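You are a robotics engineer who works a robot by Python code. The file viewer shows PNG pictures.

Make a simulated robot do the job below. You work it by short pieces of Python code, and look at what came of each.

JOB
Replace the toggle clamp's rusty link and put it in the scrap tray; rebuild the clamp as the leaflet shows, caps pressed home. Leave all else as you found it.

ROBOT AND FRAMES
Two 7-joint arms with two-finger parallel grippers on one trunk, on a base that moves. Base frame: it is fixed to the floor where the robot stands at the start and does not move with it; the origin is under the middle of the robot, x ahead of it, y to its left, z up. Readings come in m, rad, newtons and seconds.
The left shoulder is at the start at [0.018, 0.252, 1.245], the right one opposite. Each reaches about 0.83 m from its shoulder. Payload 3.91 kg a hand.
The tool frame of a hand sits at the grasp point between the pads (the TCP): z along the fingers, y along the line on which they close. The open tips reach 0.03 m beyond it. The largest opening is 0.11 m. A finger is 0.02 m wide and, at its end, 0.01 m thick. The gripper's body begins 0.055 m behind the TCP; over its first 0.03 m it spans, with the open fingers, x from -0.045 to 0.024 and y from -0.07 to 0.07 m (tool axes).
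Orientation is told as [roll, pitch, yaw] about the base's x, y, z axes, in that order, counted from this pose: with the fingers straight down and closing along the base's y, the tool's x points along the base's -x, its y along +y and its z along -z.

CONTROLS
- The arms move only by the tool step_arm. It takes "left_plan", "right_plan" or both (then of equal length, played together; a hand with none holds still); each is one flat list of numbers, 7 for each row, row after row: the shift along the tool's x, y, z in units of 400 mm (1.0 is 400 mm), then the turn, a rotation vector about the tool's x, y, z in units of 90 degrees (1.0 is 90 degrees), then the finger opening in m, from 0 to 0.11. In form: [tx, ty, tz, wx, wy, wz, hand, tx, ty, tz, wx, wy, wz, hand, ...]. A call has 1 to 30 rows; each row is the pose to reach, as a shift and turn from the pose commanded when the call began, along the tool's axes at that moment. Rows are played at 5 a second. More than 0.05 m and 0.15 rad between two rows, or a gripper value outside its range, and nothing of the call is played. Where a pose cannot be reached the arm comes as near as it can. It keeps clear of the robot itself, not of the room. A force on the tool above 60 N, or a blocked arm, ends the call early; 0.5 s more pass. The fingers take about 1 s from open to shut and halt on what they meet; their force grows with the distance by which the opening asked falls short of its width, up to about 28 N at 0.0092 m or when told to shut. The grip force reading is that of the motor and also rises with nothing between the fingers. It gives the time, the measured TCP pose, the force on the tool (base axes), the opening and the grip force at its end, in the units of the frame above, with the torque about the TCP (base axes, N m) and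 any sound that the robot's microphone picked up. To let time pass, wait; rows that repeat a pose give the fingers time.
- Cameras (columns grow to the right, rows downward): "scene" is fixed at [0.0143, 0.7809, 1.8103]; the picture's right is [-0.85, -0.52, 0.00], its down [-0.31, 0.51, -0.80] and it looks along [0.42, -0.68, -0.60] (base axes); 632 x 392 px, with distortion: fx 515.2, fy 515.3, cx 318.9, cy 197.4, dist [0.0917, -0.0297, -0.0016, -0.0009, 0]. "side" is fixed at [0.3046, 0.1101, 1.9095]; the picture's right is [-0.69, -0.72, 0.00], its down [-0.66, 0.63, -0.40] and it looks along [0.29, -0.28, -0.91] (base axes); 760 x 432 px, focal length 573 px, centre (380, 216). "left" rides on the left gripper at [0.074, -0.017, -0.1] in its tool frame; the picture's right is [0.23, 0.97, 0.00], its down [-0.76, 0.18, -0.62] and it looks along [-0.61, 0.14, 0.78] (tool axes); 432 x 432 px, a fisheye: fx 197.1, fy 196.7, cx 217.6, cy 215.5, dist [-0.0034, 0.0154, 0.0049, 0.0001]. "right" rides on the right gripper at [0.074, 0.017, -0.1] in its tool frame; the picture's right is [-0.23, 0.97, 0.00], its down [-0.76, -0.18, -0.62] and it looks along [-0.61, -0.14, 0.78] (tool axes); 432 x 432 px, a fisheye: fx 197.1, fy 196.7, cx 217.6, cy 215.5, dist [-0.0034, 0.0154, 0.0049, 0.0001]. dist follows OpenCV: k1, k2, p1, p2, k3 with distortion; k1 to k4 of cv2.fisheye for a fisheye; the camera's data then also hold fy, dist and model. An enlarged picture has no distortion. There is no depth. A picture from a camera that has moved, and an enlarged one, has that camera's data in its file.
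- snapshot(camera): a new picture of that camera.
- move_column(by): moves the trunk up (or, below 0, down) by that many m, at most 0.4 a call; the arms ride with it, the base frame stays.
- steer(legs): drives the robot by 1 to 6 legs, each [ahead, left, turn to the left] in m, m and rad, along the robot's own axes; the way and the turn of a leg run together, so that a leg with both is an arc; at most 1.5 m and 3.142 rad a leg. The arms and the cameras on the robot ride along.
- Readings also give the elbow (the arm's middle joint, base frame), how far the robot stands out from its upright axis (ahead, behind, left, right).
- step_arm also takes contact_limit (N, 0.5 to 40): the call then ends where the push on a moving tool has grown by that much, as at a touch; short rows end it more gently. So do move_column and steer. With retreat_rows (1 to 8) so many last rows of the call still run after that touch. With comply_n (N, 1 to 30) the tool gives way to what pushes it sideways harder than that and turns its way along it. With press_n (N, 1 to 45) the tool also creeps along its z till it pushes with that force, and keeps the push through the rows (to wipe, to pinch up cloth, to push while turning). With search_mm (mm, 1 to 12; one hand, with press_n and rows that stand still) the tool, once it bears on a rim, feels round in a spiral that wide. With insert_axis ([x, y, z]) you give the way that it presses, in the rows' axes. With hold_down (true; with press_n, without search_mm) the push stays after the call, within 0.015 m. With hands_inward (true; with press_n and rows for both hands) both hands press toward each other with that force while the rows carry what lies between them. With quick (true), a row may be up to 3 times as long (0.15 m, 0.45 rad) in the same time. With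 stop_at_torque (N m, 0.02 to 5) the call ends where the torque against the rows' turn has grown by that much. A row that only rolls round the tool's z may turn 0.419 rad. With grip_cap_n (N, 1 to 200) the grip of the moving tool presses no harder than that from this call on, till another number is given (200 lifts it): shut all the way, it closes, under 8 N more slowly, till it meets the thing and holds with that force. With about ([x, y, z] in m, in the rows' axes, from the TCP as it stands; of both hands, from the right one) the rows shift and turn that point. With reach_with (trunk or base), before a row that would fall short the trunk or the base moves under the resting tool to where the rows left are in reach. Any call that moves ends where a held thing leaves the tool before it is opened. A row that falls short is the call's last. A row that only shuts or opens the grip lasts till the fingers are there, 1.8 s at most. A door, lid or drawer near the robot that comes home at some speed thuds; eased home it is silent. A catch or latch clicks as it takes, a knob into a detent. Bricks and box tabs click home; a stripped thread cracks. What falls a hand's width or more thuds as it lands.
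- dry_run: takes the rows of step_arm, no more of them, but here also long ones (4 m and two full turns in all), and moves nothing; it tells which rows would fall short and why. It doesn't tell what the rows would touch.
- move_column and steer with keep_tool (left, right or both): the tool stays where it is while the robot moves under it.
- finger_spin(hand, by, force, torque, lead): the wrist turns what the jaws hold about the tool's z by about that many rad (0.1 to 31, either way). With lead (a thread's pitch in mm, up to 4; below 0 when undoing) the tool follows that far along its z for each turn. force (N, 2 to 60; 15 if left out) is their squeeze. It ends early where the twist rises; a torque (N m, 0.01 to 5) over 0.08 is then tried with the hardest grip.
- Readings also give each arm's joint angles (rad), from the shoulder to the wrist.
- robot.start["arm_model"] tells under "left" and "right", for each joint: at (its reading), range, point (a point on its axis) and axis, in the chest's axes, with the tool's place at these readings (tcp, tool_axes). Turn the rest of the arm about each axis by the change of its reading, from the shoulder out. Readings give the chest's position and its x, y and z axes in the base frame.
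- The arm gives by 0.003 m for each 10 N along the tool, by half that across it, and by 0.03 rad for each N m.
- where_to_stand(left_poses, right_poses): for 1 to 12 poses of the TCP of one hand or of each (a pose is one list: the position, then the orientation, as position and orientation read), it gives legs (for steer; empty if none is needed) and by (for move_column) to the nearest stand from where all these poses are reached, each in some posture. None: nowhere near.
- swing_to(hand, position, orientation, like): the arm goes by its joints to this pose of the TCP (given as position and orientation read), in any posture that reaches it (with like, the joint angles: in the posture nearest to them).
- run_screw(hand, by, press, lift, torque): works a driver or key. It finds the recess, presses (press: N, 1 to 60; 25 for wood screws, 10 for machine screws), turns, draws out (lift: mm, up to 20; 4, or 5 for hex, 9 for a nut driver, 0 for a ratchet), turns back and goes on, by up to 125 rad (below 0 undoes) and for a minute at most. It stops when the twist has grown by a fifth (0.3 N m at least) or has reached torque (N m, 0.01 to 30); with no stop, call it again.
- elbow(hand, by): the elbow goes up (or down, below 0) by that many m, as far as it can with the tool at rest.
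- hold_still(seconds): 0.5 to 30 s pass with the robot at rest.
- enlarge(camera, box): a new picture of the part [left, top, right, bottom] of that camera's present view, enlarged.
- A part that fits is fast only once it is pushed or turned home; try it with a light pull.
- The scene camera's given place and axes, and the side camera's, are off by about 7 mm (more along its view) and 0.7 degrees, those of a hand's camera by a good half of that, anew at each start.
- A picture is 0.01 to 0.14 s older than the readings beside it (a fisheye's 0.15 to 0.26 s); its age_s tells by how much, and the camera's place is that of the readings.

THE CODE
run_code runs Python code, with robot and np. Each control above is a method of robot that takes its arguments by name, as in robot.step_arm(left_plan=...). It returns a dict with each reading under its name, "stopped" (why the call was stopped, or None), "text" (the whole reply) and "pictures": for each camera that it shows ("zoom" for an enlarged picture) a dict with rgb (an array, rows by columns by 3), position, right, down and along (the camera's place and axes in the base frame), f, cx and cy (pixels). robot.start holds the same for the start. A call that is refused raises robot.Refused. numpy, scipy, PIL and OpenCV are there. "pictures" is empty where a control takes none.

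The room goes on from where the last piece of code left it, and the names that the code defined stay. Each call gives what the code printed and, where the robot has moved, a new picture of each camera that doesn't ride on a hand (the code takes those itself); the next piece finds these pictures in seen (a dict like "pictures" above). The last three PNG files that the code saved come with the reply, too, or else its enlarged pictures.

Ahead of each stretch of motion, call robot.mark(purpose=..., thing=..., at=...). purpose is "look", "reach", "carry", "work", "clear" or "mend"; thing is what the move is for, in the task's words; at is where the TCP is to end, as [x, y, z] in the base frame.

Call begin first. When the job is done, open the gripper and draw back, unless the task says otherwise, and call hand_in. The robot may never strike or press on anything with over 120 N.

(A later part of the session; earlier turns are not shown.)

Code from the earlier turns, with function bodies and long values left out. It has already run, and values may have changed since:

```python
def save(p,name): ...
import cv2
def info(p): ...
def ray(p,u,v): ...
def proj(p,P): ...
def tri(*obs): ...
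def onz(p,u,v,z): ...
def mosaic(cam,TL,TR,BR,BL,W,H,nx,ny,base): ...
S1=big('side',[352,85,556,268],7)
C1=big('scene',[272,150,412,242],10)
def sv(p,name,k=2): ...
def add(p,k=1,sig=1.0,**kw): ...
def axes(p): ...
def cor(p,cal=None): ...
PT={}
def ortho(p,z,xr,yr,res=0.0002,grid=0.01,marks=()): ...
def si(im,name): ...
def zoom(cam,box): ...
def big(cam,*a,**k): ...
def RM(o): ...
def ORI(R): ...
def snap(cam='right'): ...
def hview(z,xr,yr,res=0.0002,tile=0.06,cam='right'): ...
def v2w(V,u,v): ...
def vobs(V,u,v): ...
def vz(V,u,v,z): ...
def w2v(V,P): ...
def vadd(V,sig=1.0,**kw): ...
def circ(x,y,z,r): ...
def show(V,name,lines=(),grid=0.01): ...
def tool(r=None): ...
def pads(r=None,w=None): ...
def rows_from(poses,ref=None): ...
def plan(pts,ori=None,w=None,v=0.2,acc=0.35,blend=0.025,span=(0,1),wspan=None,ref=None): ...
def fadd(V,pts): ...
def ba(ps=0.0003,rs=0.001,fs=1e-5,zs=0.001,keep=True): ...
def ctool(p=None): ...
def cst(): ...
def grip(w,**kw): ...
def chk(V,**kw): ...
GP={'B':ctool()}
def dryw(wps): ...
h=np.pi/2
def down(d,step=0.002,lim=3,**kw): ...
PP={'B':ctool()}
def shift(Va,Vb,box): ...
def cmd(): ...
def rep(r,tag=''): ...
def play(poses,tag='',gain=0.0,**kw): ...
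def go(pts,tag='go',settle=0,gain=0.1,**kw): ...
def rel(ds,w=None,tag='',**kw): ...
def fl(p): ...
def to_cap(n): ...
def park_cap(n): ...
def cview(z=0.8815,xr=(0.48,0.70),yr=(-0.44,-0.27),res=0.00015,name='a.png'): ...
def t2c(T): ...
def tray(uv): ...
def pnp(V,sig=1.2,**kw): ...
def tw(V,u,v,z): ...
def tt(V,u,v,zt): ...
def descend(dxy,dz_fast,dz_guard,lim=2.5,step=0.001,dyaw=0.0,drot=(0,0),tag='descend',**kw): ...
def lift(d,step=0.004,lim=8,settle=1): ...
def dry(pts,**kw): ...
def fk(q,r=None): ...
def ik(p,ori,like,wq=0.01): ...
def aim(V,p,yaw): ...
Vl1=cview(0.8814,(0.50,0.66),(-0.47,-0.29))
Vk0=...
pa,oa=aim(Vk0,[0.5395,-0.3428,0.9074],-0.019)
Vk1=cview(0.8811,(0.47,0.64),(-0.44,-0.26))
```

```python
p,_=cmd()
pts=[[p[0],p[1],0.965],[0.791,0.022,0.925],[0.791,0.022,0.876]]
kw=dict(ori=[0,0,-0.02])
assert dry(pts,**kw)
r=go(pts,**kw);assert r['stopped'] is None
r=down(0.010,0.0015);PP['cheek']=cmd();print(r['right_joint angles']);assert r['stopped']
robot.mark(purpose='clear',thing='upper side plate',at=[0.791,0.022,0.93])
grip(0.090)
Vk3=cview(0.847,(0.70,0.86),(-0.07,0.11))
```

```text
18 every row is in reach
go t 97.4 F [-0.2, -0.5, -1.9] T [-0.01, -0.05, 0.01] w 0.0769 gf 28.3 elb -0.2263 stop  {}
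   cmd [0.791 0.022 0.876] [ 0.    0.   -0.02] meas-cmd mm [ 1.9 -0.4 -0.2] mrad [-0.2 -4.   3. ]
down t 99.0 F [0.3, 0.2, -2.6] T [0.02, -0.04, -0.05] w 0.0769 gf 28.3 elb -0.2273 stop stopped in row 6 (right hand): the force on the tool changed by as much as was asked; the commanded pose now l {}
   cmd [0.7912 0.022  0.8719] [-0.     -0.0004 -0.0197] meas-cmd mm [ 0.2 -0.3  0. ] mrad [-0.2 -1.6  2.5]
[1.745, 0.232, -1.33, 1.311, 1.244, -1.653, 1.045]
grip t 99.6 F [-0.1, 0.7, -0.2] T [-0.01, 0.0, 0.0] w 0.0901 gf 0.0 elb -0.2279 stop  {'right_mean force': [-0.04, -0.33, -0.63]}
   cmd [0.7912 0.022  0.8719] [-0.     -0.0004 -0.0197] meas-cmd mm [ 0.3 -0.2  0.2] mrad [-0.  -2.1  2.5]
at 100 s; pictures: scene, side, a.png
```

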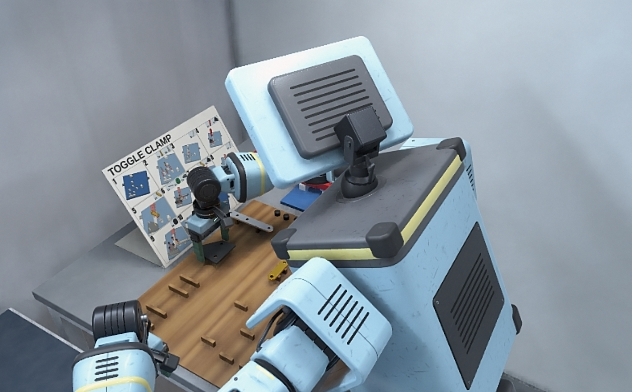

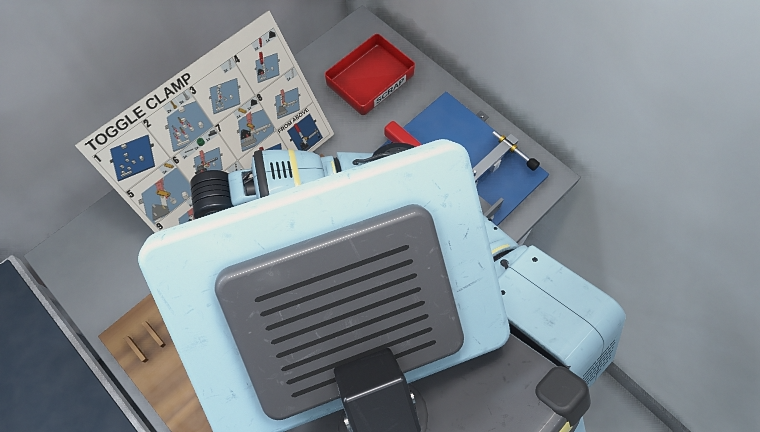

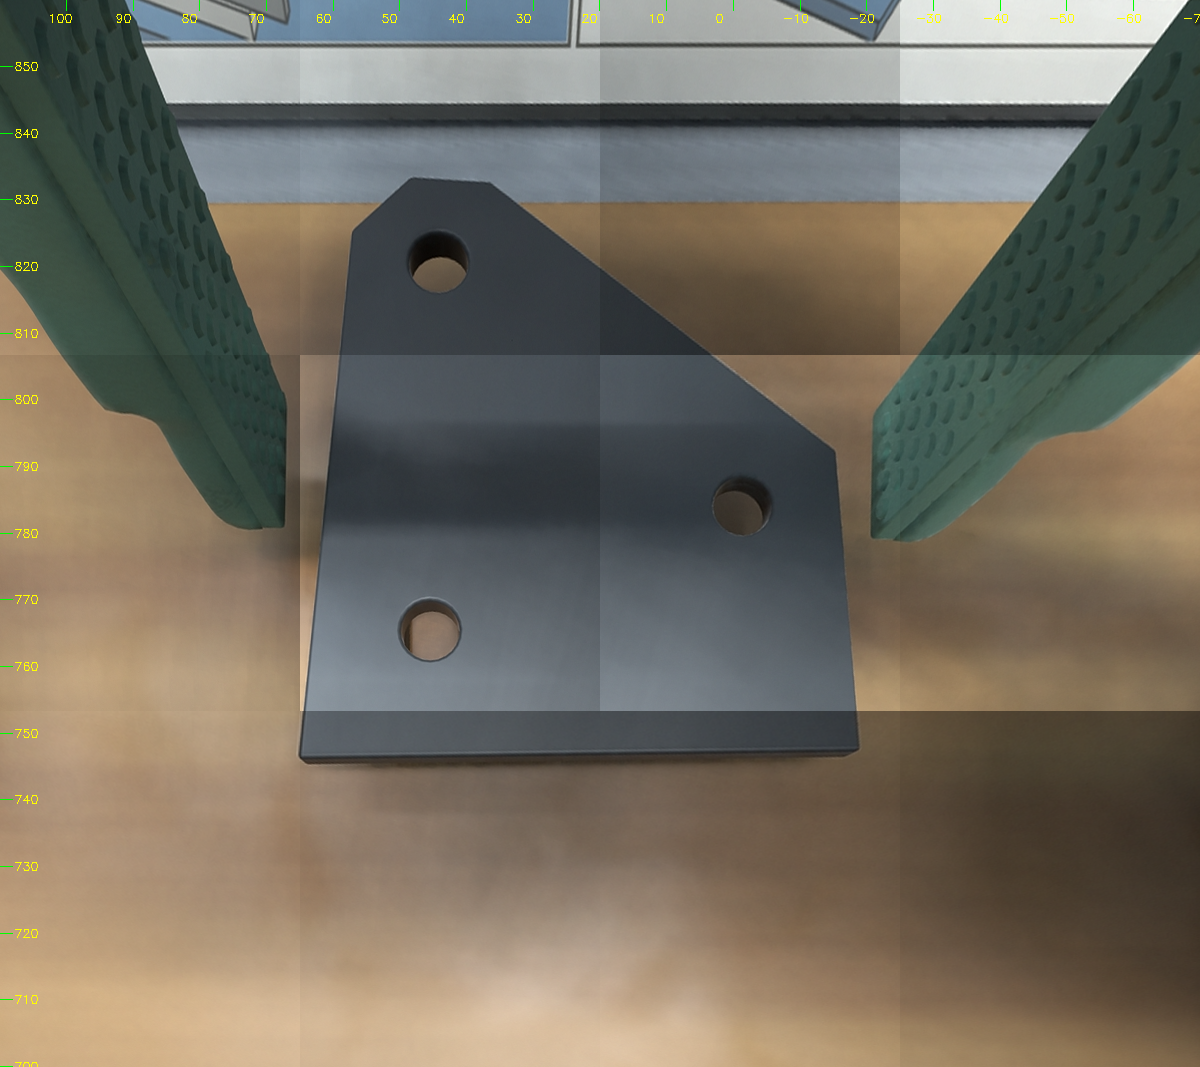

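```python
p,_=cmd()
robot.mark(purpose='reach',thing='green spacer',at=[0.6085,-0.3665,0.896])
pts=[[p[0],p[1],0.935],[0.6085,-0.3665,0.97],[0.6085,-0.3665,0.912]]
kw=dict(ori=[0,0,0],w=0.034,span=(0.08,0.8))
assert dry(pts,**kw)
r=go(pts,settle=2,**kw);print(r['right_joint angles'])
Vp0=cview(0.8764,(0.48,0.70),(-0.55,-0.27))
```

```text
19 every row is in reach
go t 103.9 F [-0.3, -0.6, 0.1] T [-0.01, 0.0, 0.01] w 0.0342 gf 0.1 elb -0.5065 stop  {'right_mean force': [-0.41, -0.07, -0.07]}
   cmd [ 0.6085 -0.3665  0.912 ] [-0.  0.  0.] meas-cmd mm [-0.8 -0.6  0.3] mrad [-1.6  1.7 -2.1]
[1.587, 1.518, -1.208, 2.098, 1.504, -1.504, 0.576]
at 104 s; pictures: scene, side, a.png
```

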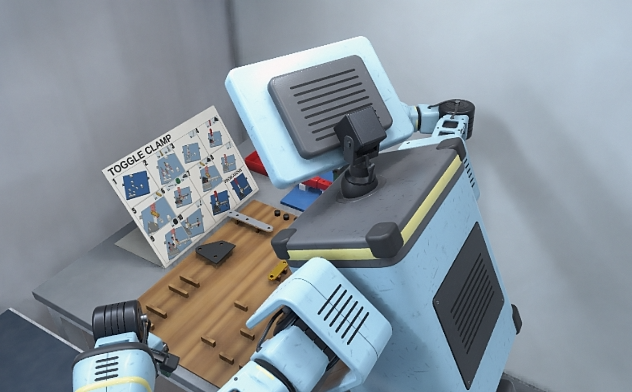

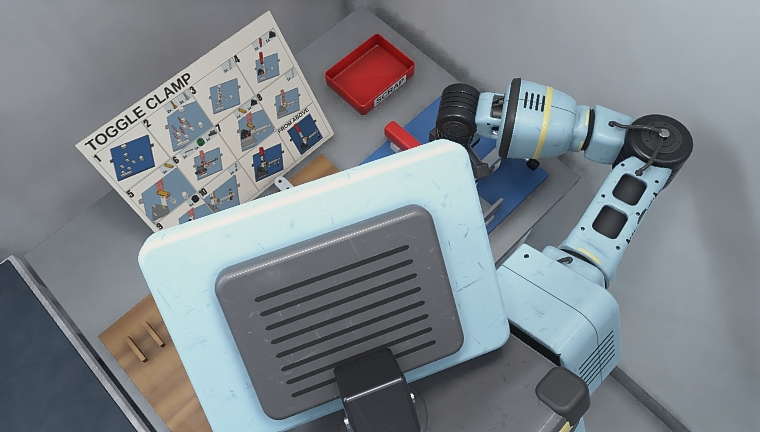

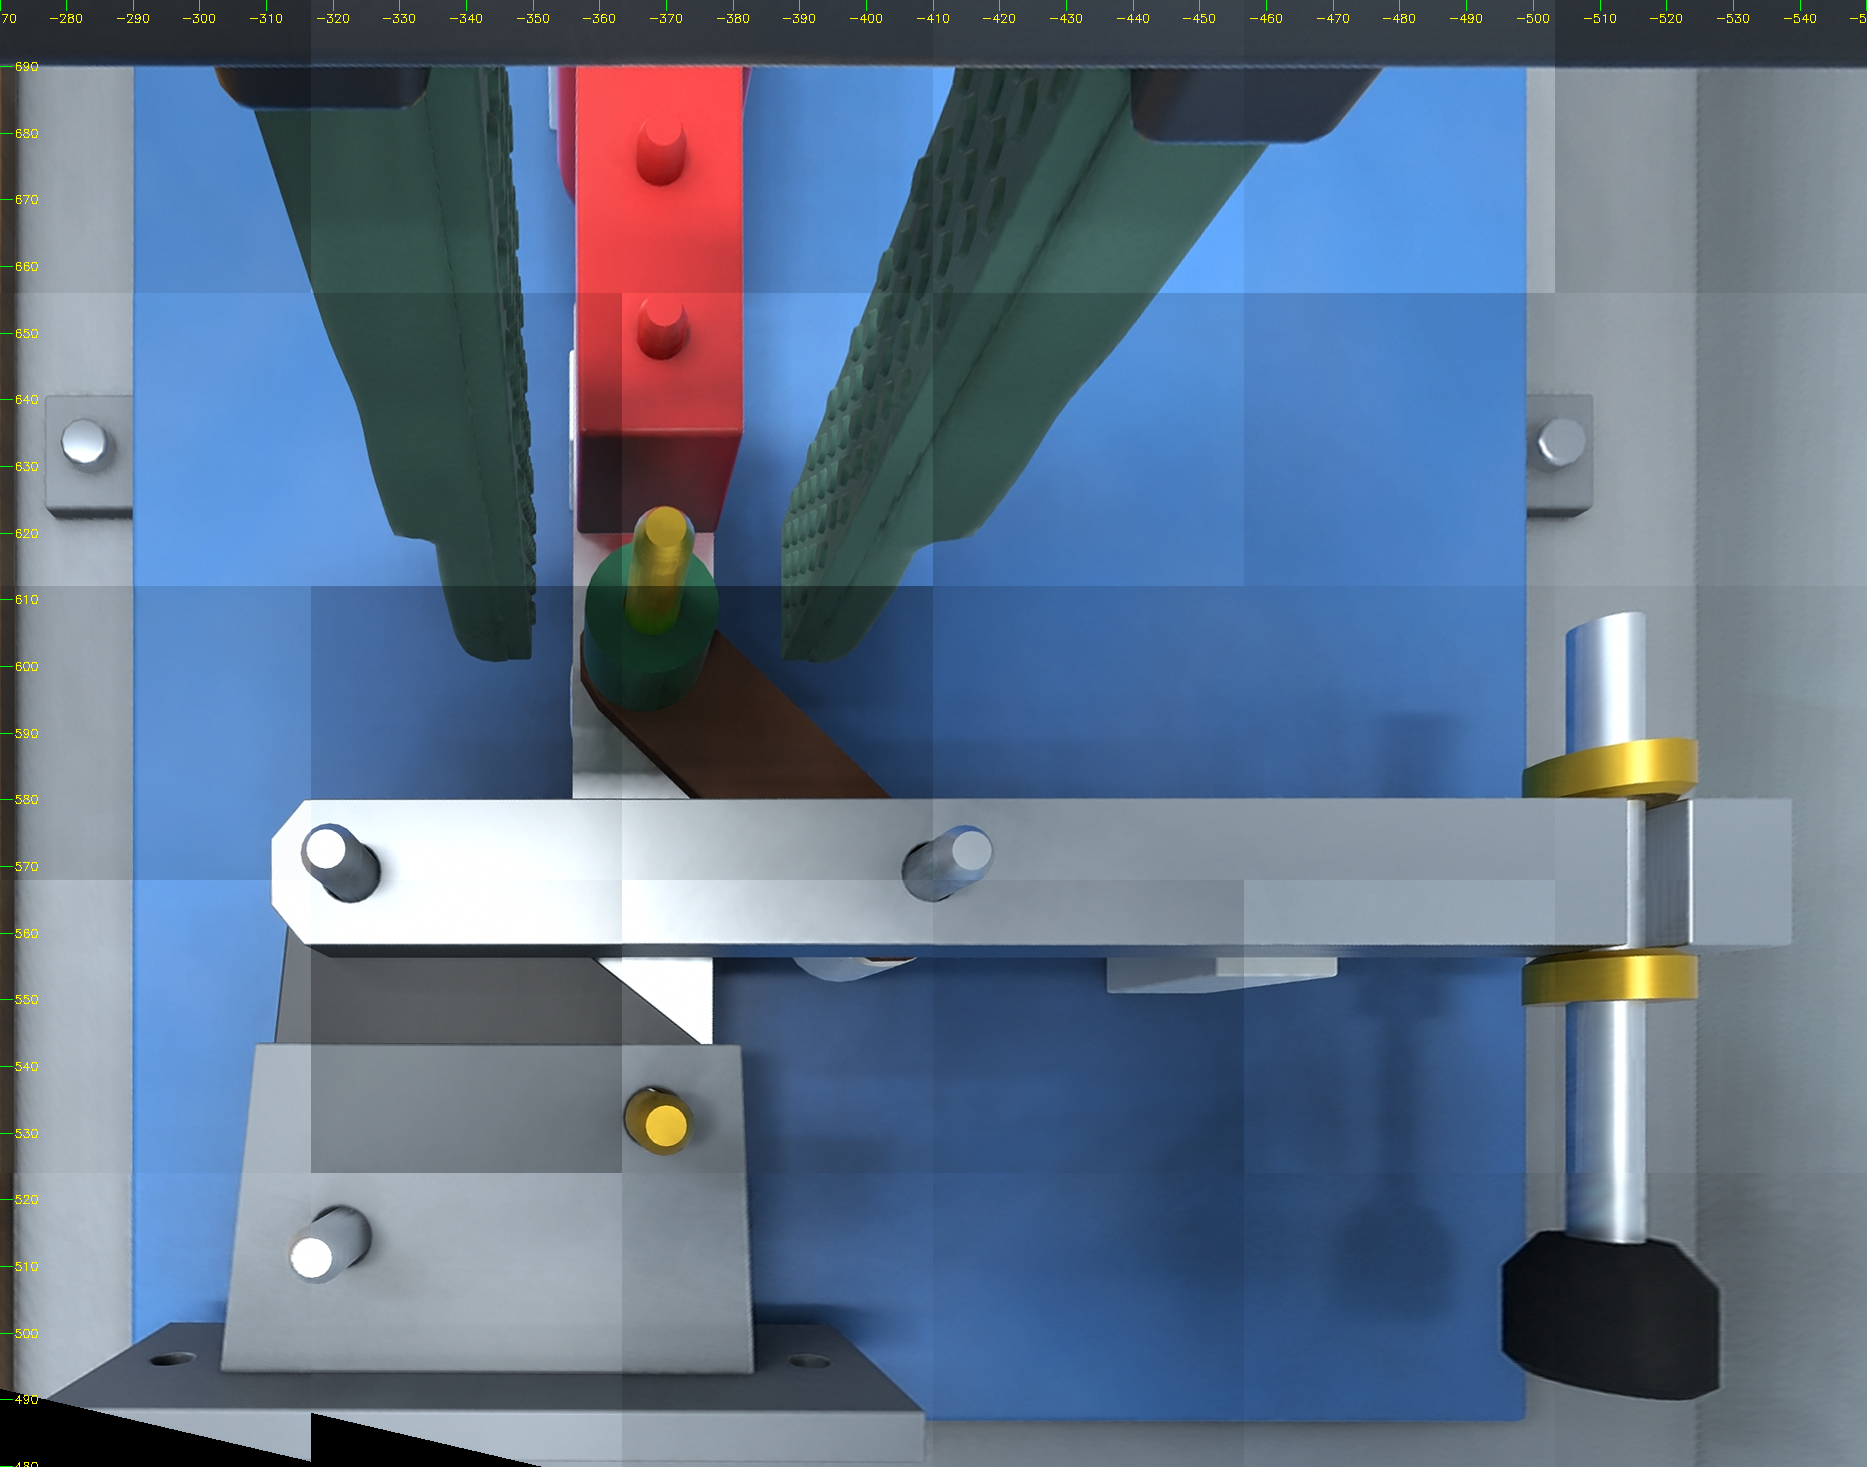

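```python
pt,Rt=pnp(Vp0,bL=(84,441),bR=(1562,440),pA=(326,848),pB=(311,1257),pC=(666,1125.5),pD=(665.5,527),pE=(972,850),be1=(1792,799),be2=(1792,945),f1=(925,1412))
for n,a in dict(g1=(256,1044),g2=(741,1046),g3=(221,1370),g4=(754,1373)).items(): PT[n]=tw(Vp0,*a,0.8762);print(n,PT[n])
for n,a,z in [('sp',(652,608),0.8764),('hA',(351,872),0.8764),('hE',(932,871),0.8764),('bar0',(271,871),0.8764),('barF',(1200,798),0.8764),('barN',(1200,944),0.8764),('peg1',(661,128),0.8854),('peg2',(664,308),0.8854),('wb',(1108,992),0.832),('hc1',(581,430),0.8814),('hc2',(742,430),0.8814)]: print(n,tw(Vp0,*a,z))
sp=tw(Vp0,652,608,0.8764)
pa,oa=aim(Vp0,[sp[0],sp[1],0.896],0);print(pa,oa)
go([pa],ori=[0,0,0],acc=0.2,gain=0)
r=grip(0.0);GP['spacer']=cmd()
Vp1=cview(0.8764,(0.50,0.68),(-0.44,-0.27),name='b.png')
assert 0.017<r['right_width']<0.021
robot.mark(purpose='carry',thing='green spacer',at=[0.66,-0.15,0.86])
r=lift(0.038,0.0048,lim=6,settle=0)
Vp2=cview(0.8764,(0.50,0.68),(-0.44,-0.27))
```

```text
true [ 0.6074 -0.3666  0.9114] [-0.0015  0.0005 -0.0013] true-meas [-0.7  1.4 -0.6  0.  -1.3  0.9] true-cmd [-1.   0.  -0.6] [-1.4  0.3 -1.1] res {'bL': 1.8, 'bR': 1.3, 'pA': 2.0, 'pB': 1.3, 'pC': 1.0, 'pD': 1.4, 'pE': 1.8, 'be1': 1.1, 'be2': 1.4, 'f1': 1.7}
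g1 [ 0.5427 -0.3073  0.8762]
g2 [ 0.5425 -0.3798  0.8762]
g3 [ 0.494  -0.3021  0.8762]
g4 [ 0.4936 -0.3817  0.8762]
sp [ 0.6079 -0.3664  0.8764]
hA [ 0.5684 -0.3215  0.8764]
hE [ 0.5686 -0.4082  0.8764]
bar0 [ 0.5685 -0.3095  0.8764]
barF [ 0.5796 -0.4482  0.8764]
barN [ 0.5578 -0.4482  0.8764]
peg1 [ 0.6699 -0.3667  0.8854]
peg2 [ 0.6448 -0.3672  0.8854]
wb [ 0.5549 -0.4618  0.832 ]
hc1 [ 0.6308 -0.3557  0.8814]
hc2 [ 0.6308 -0.3788  0.8814]
[ 0.6089 -0.3664  0.8966] [ 0.0014 -0.0003  0.0011]
go t 105.0 F [1.2, 0.0, -0.3] T [0.0, 0.0, 0.0] w 0.0342 gf 0.0 elb -0.507 stop  {}
   cmd [ 0.6089 -0.3664  0.8966] [0. 0. 0.] meas-cmd mm [-0.2  0.7  0.5] mrad [-1.1  0.9 -2. ]
grip t 105.6 F [0.4, -0.1, -0.5] T [-0.02, 0.0, -0.01] w 0.0189 gf 27.8 elb -0.507 stop  {'right_mean force': [0.41, 0.2, 0.01]}
   cmd [ 0.6089 -0.3664  0.8966] [0. 0. 0.] meas-cmd mm [-0.3  0.7  0.5] mrad [-1.1  0.7 -2.1]
lift t 107.7 F [-0.3, -0.1, 0.1] T [0.0, 0.04, -0.02] w 0.0189 gf 27.4 elb -0.5084 stop  {}
   cmd [ 0.6089 -0.3664  0.9346] [0. 0. 0.] meas-cmd mm [-0.6 -0.2  1. ] mrad [-1.1  2.3 -0.5]
at 108 s; pictures: scene, side, b.png, a.png
```

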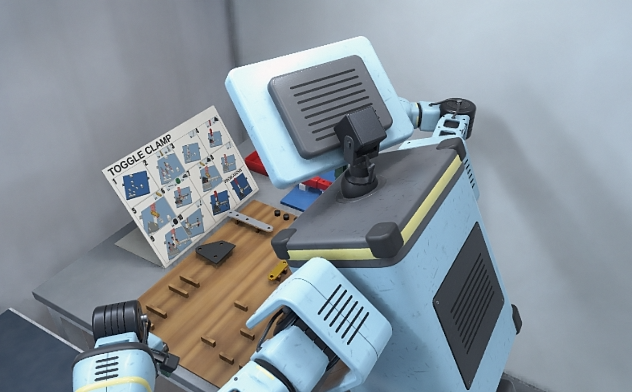

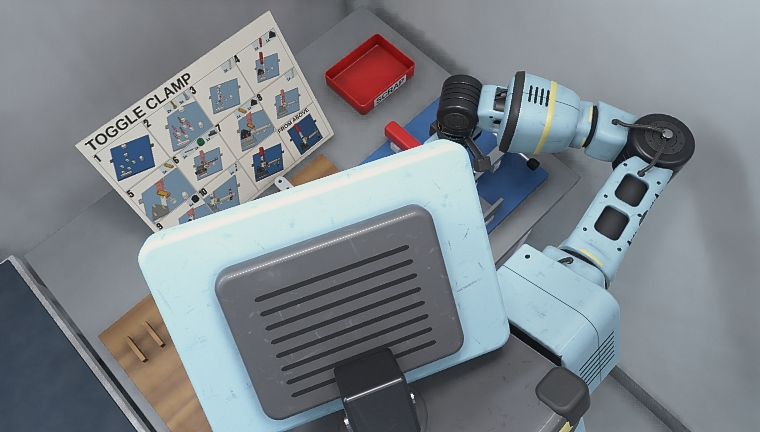

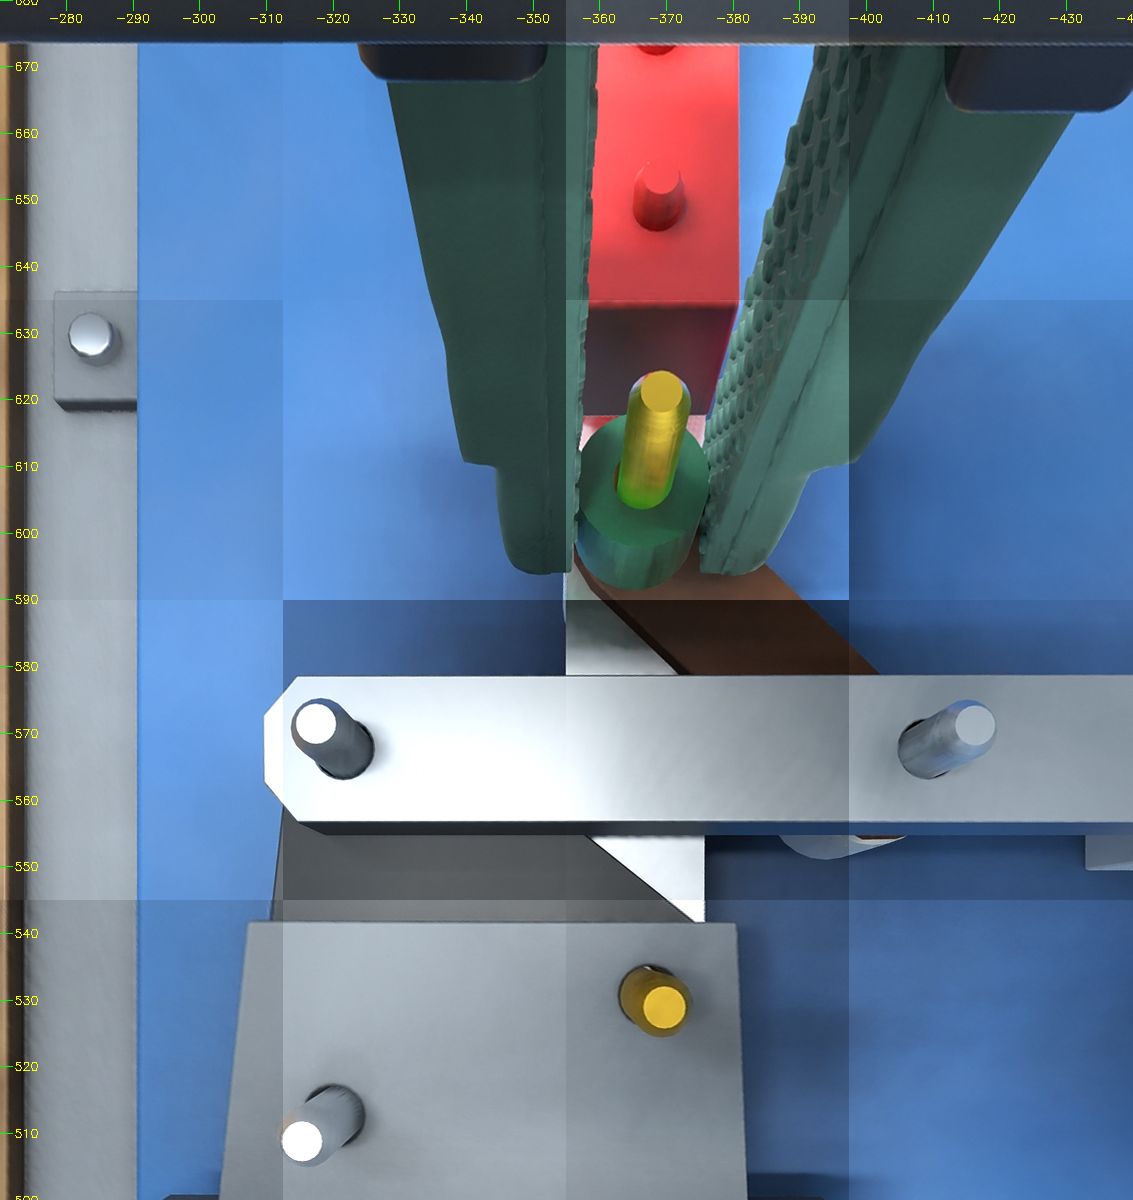

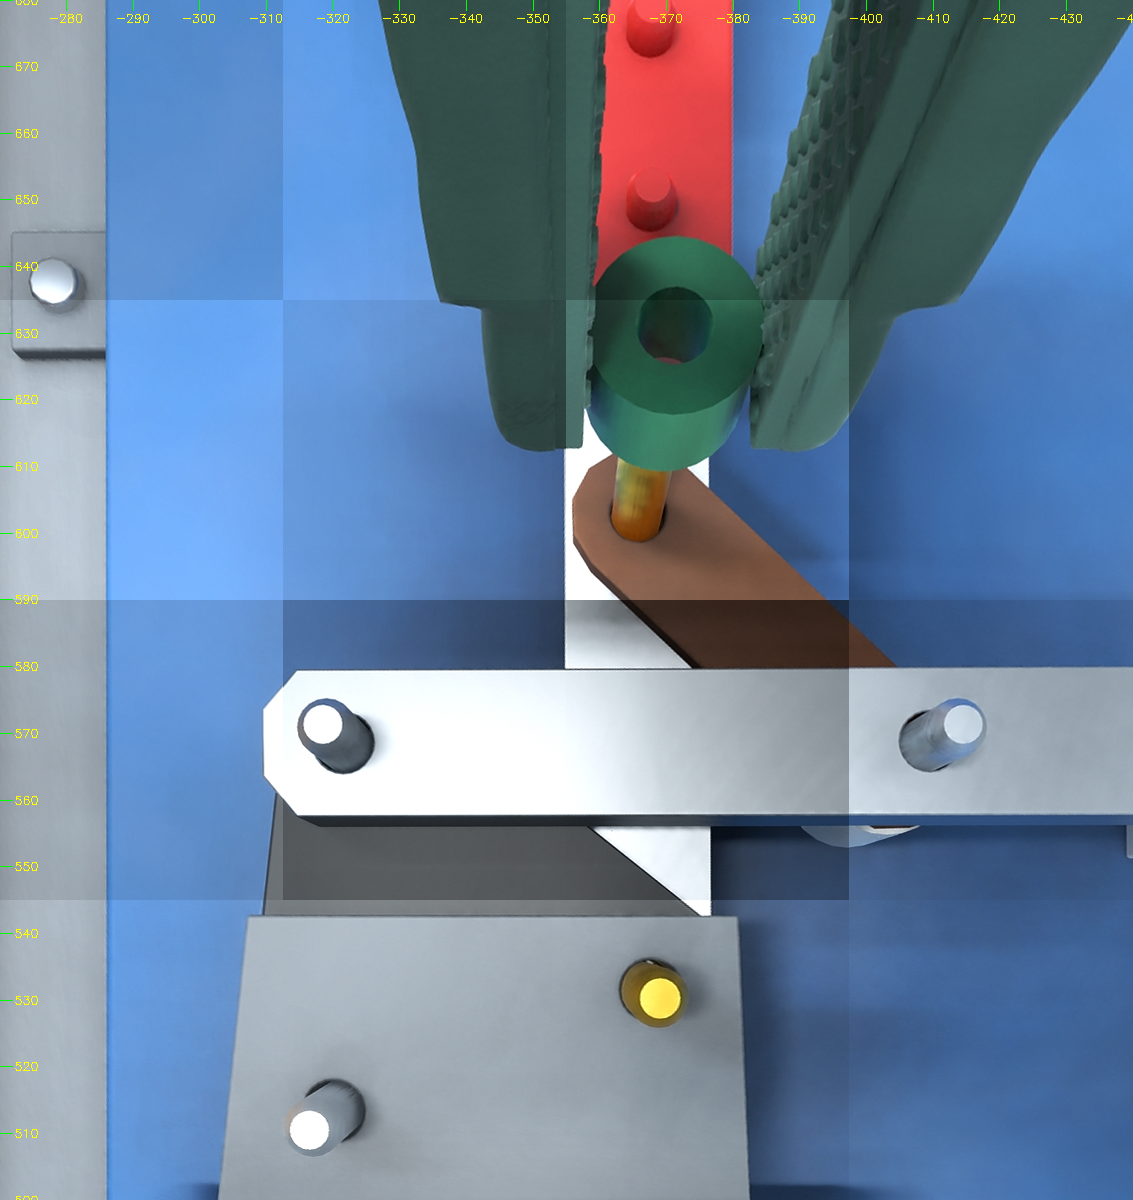

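```python
p,_=cmd()
pts=[[p[0],p[1],0.965],[0.66,-0.15,0.945],[0.66,-0.15,0.8645]]
assert dry(pts,ori=[0,0,0])
r=go(pts,ori=[0,0,0]);assert r['stopped'] is None
r=down(0.009,0.0015);PP['spacer']=cmd();assert r['stopped']
robot.mark(purpose='clear',thing='green spacer',at=[0.66,-0.15,0.93])
grip(0.036)
Vp3=cview(0.840,(0.56,0.77),(-0.26,-0.07),name='b.png')
p,_=cmd()
robot.mark(purpose='reach',thing='clamp bar',at=[0.5686,-0.434,0.895])
pts=[[p[0],p[1],0.96],[0.5686,-0.434,0.965],[0.5686,-0.434,0.913]]
kw=dict(ori=[0,0,h],span=(0.08,0.87))
assert dry(pts,**kw)
r=go(pts,settle=2,**kw);print(r['right_joint angles'])
Vb0=cview(0.8764,(0.48,0.68),(-0.56,-0.28))
```

```text
12 every row is in reach
go t 110.5 F [0.2, -0.5, -0.9] T [-0.02, 0.0, -0.03] w 0.0189 gf 27.6 elb -0.4181 stop  {}
   cmd [ 0.66   -0.15    0.8645] [0. 0. 0.] meas-cmd mm [-0.1 -0.1  0.6] mrad [-0.7  1.8 -2.2]
down t 112.1 F [-0.3, -0.5, 0.4] T [0.01, 0.01, 0.0] w 0.0189 gf 28.1 elb -0.416 stop stopped in row 5 (right hand): the force on the tool changed by as much as was asked; the commanded pose now l {}
   cmd [ 0.66  -0.15   0.861] [-0.0001  0.0002 -0.0002] meas-cmd mm [ 0.4 -0.3  0. ] mrad [-0.5  0.4 -1.8]
grip t 112.7 F [0.3, 0.4, -0.4] T [-0.02, 0.02, 0.0] w 0.036 gf 0.2 elb -0.416 stop  {'right_mean force': [0.05, -0.32, 0.27]}
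   cmd [ 0.66  -0.15   0.861] [-0.0001  0.0002 -0.0002] meas-cmd mm [ 0.3 -0.3  0. ] mrad [-0.6  0.3 -1.7]
22 every row is in reach
go t 117.6 F [-0.2, 0.7, -0.3] T [-0.02, -0.02, 0.05] w 0.036 gf 0.1 elb -0.5095 stop  {'right_mean force': [-0.02, 0.51, -0.21]}
   cmd [ 0.5686 -0.434   0.913 ] [0.     0.     1.5708] meas-cmd mm [ 0.5 -0.8 -1.4] mrad [ 3.4 -2.4  0.2]
[1.555, 1.721, -1.239, 2.059, 1.566, -1.401, -1.223]
at 118 s; pictures: scene, side, b.png, a.png
```

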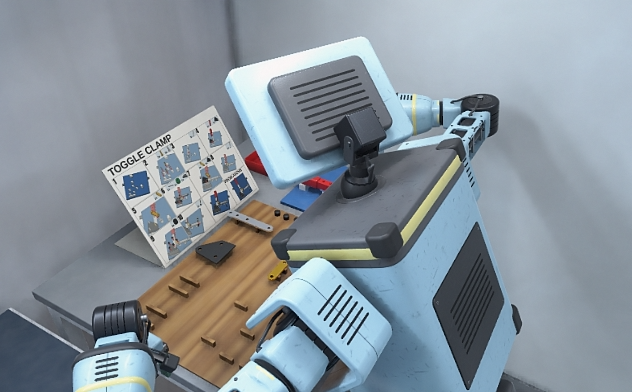

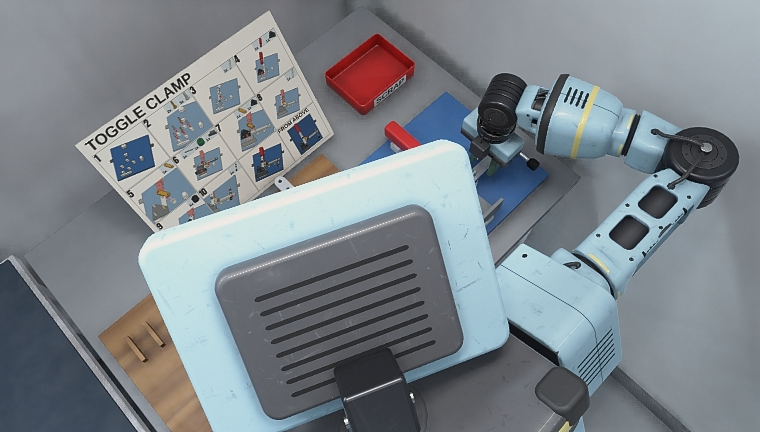

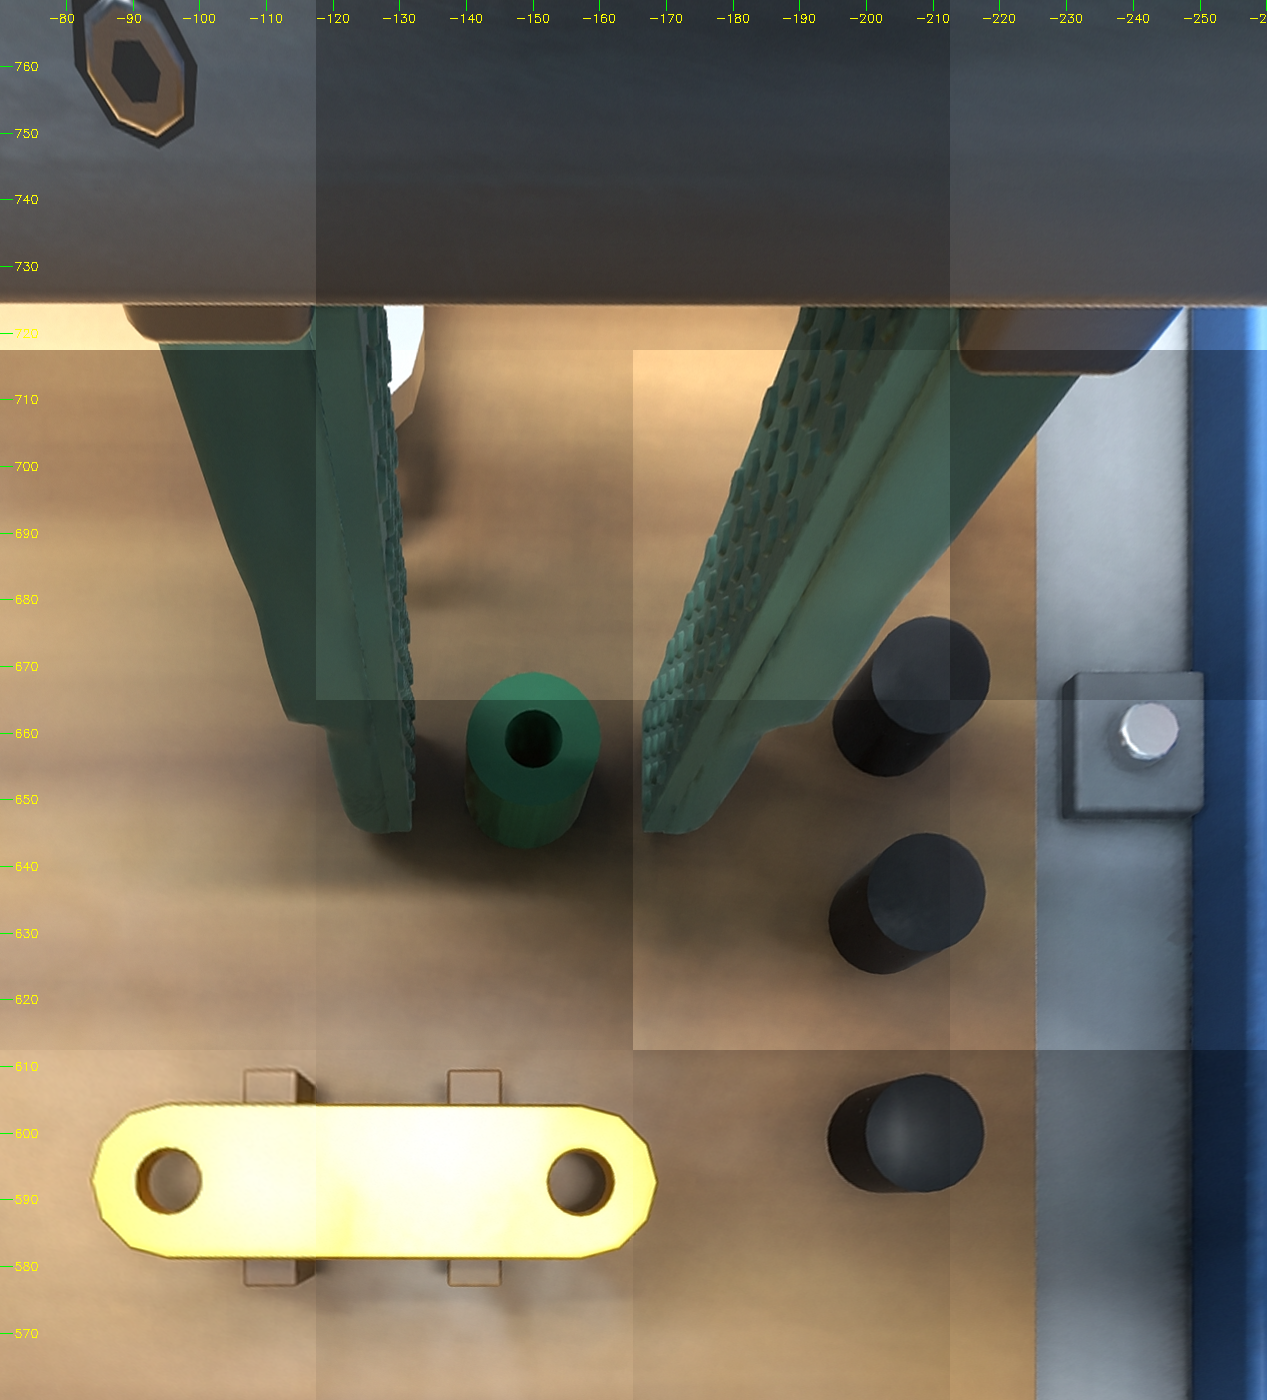

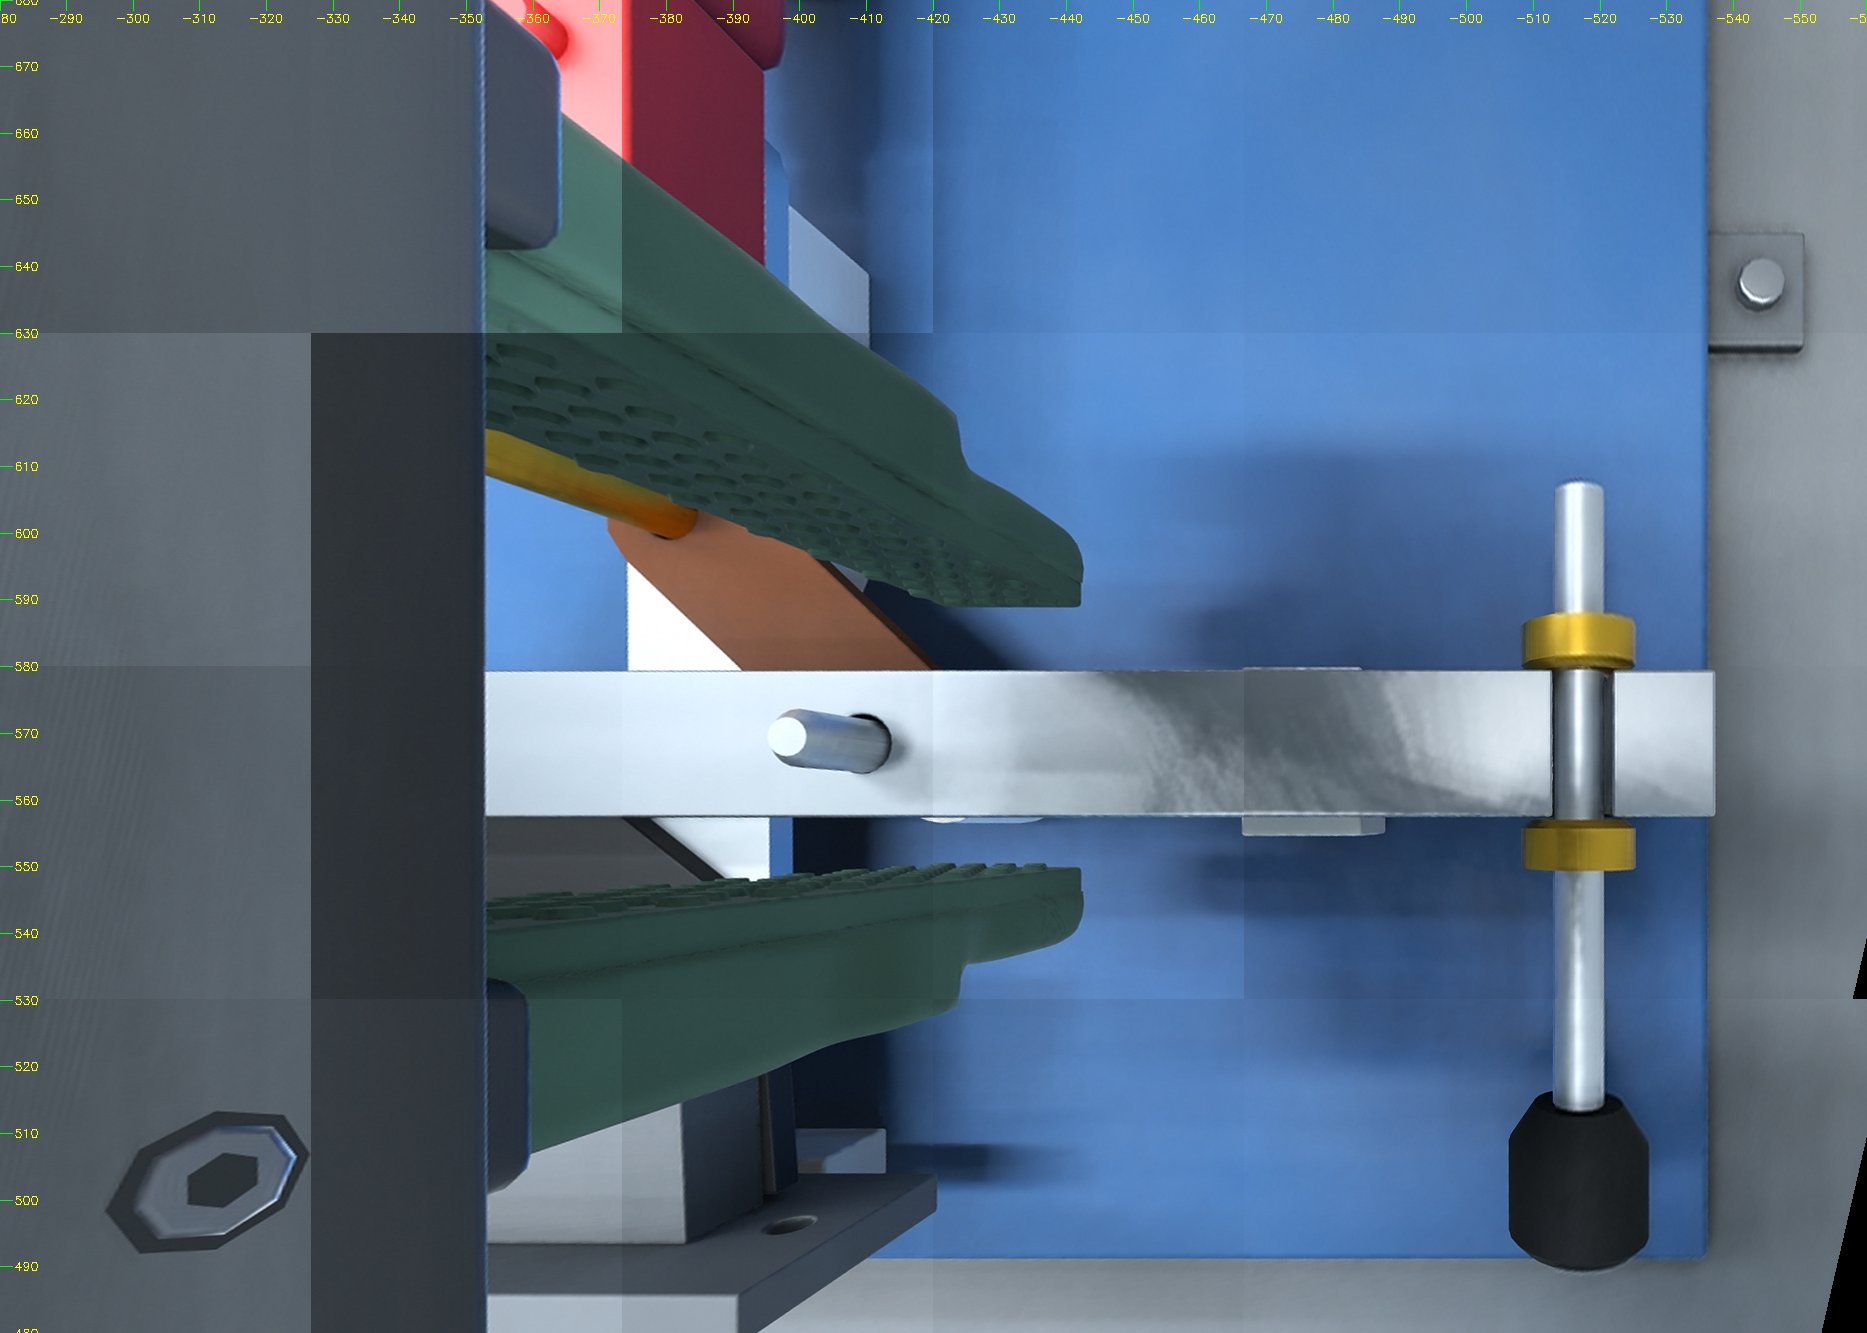

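```python
pt,Rt=pnp(Vb0,bR=(1762,280.5),pE=(787,736),be1=(1715,671),be2=(1715,816),f1=(738,1295),g4=(686,1243),pNR=(1707,1257))
hE=tw(Vb0,862,743,0.8764);e1=tw(Vb0,490,671,0.8764);e2=tw(Vb0,490,816,0.8764);e3=tw(Vb0,1715,671,0.8764);e4=tw(Vb0,1715,816,0.8764);print(hE,e1,e2,e3,e4)
for n,a,z in [('w1',(886,1173),0.832),('w2',(886,1129),0.832),('w3',(869,274),0.832)]: PT[n]=tw(Vb0,*a,z);print(n,PT[n])
m1,m2=(e1+e2)/2,(e3+e4)/2;by=np.arctan2(m1[1]-m2[1],m1[0]-m2[0]);bx=np.interp(-0.434,[m2[1],m1[1]],[m2[0],m1[0]])
pa,oa=aim(Vb0,[bx,-0.434,0.8945],by);print(pa,oa)
go([pa],ori=oa,acc=0.2,gain=0)
r=grip(0.0);GP['bar']=cmd()
Vb1=cview(0.8764,(0.48,0.68),(-0.56,-0.34),name='b.png')
assert 0.019<r['right_width']<0.023
robot.mark(purpose='carry',thing='clamp bar',at=[0.6075,0.185,0.874])
r=lift(0.008,0.004,lim=14,settle=0)
Vb2=cview(0.8824,(0.48,0.68),(-0.56,-0.34))
```

```text
true [ 0.569  -0.4342  0.9119] [-0.0035 -0.0014  1.5692] true-meas [ 0.2  0.9  0.1 -2.  -1.  -1.8] true-cmd [ 0.3 -0.1 -1. ] [ 1.  -3.2 -1.6] res {'bR': 2.1, 'pE': 0.3, 'be1': 1.5, 'be2': 1.9, 'f1': 0.5, 'g4': 0.7, 'pNR': 0.5}
[ 0.5688 -0.4084  0.8764] [ 0.5797 -0.3527  0.8764] [ 0.5579 -0.3527  0.8764] [ 0.5794 -0.5365  0.8764] [ 0.5576 -0.5364  0.8764]
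w1 [ 0.4867 -0.3808  0.832 ]
w2 [ 0.4956 -0.3808  0.832 ]
w3 [ 0.6674 -0.3776  0.832 ]
[ 0.5683 -0.4339  0.8955] [0.0032 0.001  1.5708]
go t 118.7 F [-0.4, -0.1, -0.6] T [0.01, 0.0, 0.01] w 0.036 gf 0.1 elb -0.5101 stop  {}
   cmd [ 0.5683 -0.4339  0.8955] [0.0032 0.001  1.5708] meas-cmd mm [-0.4  0.3  0.1] mrad [ 0.2  2.4 -1.1]
grip t 119.3 F [0.1, 0.2, -0.2] T [-0.03, 0.0, -0.01] w 0.0217 gf 27.7 elb -0.5101 stop  {'right_mean force': [0.0, 0.15, 0.3]}
   cmd [ 0.5683 -0.4339  0.8955] [0.0032 0.001  1.5708] meas-cmd mm [-0.4  0.3  0.2] mrad [ 0.1  2.2 -1.2]
lift t 120.1 F [0.1, 0.6, -5.3] T [-0.03, 0.02, 0.03] w 0.0218 gf 28.0 elb -0.5138 stop  {}
   cmd [ 0.5683 -0.4339  0.9035] [0.0032 0.001  1.5708] meas-cmd mm [-1.1  0.  -1.6] mrad [0.4 3.3 0.3]
at 120 s; pictures: scene, side, b.png, a.png
```

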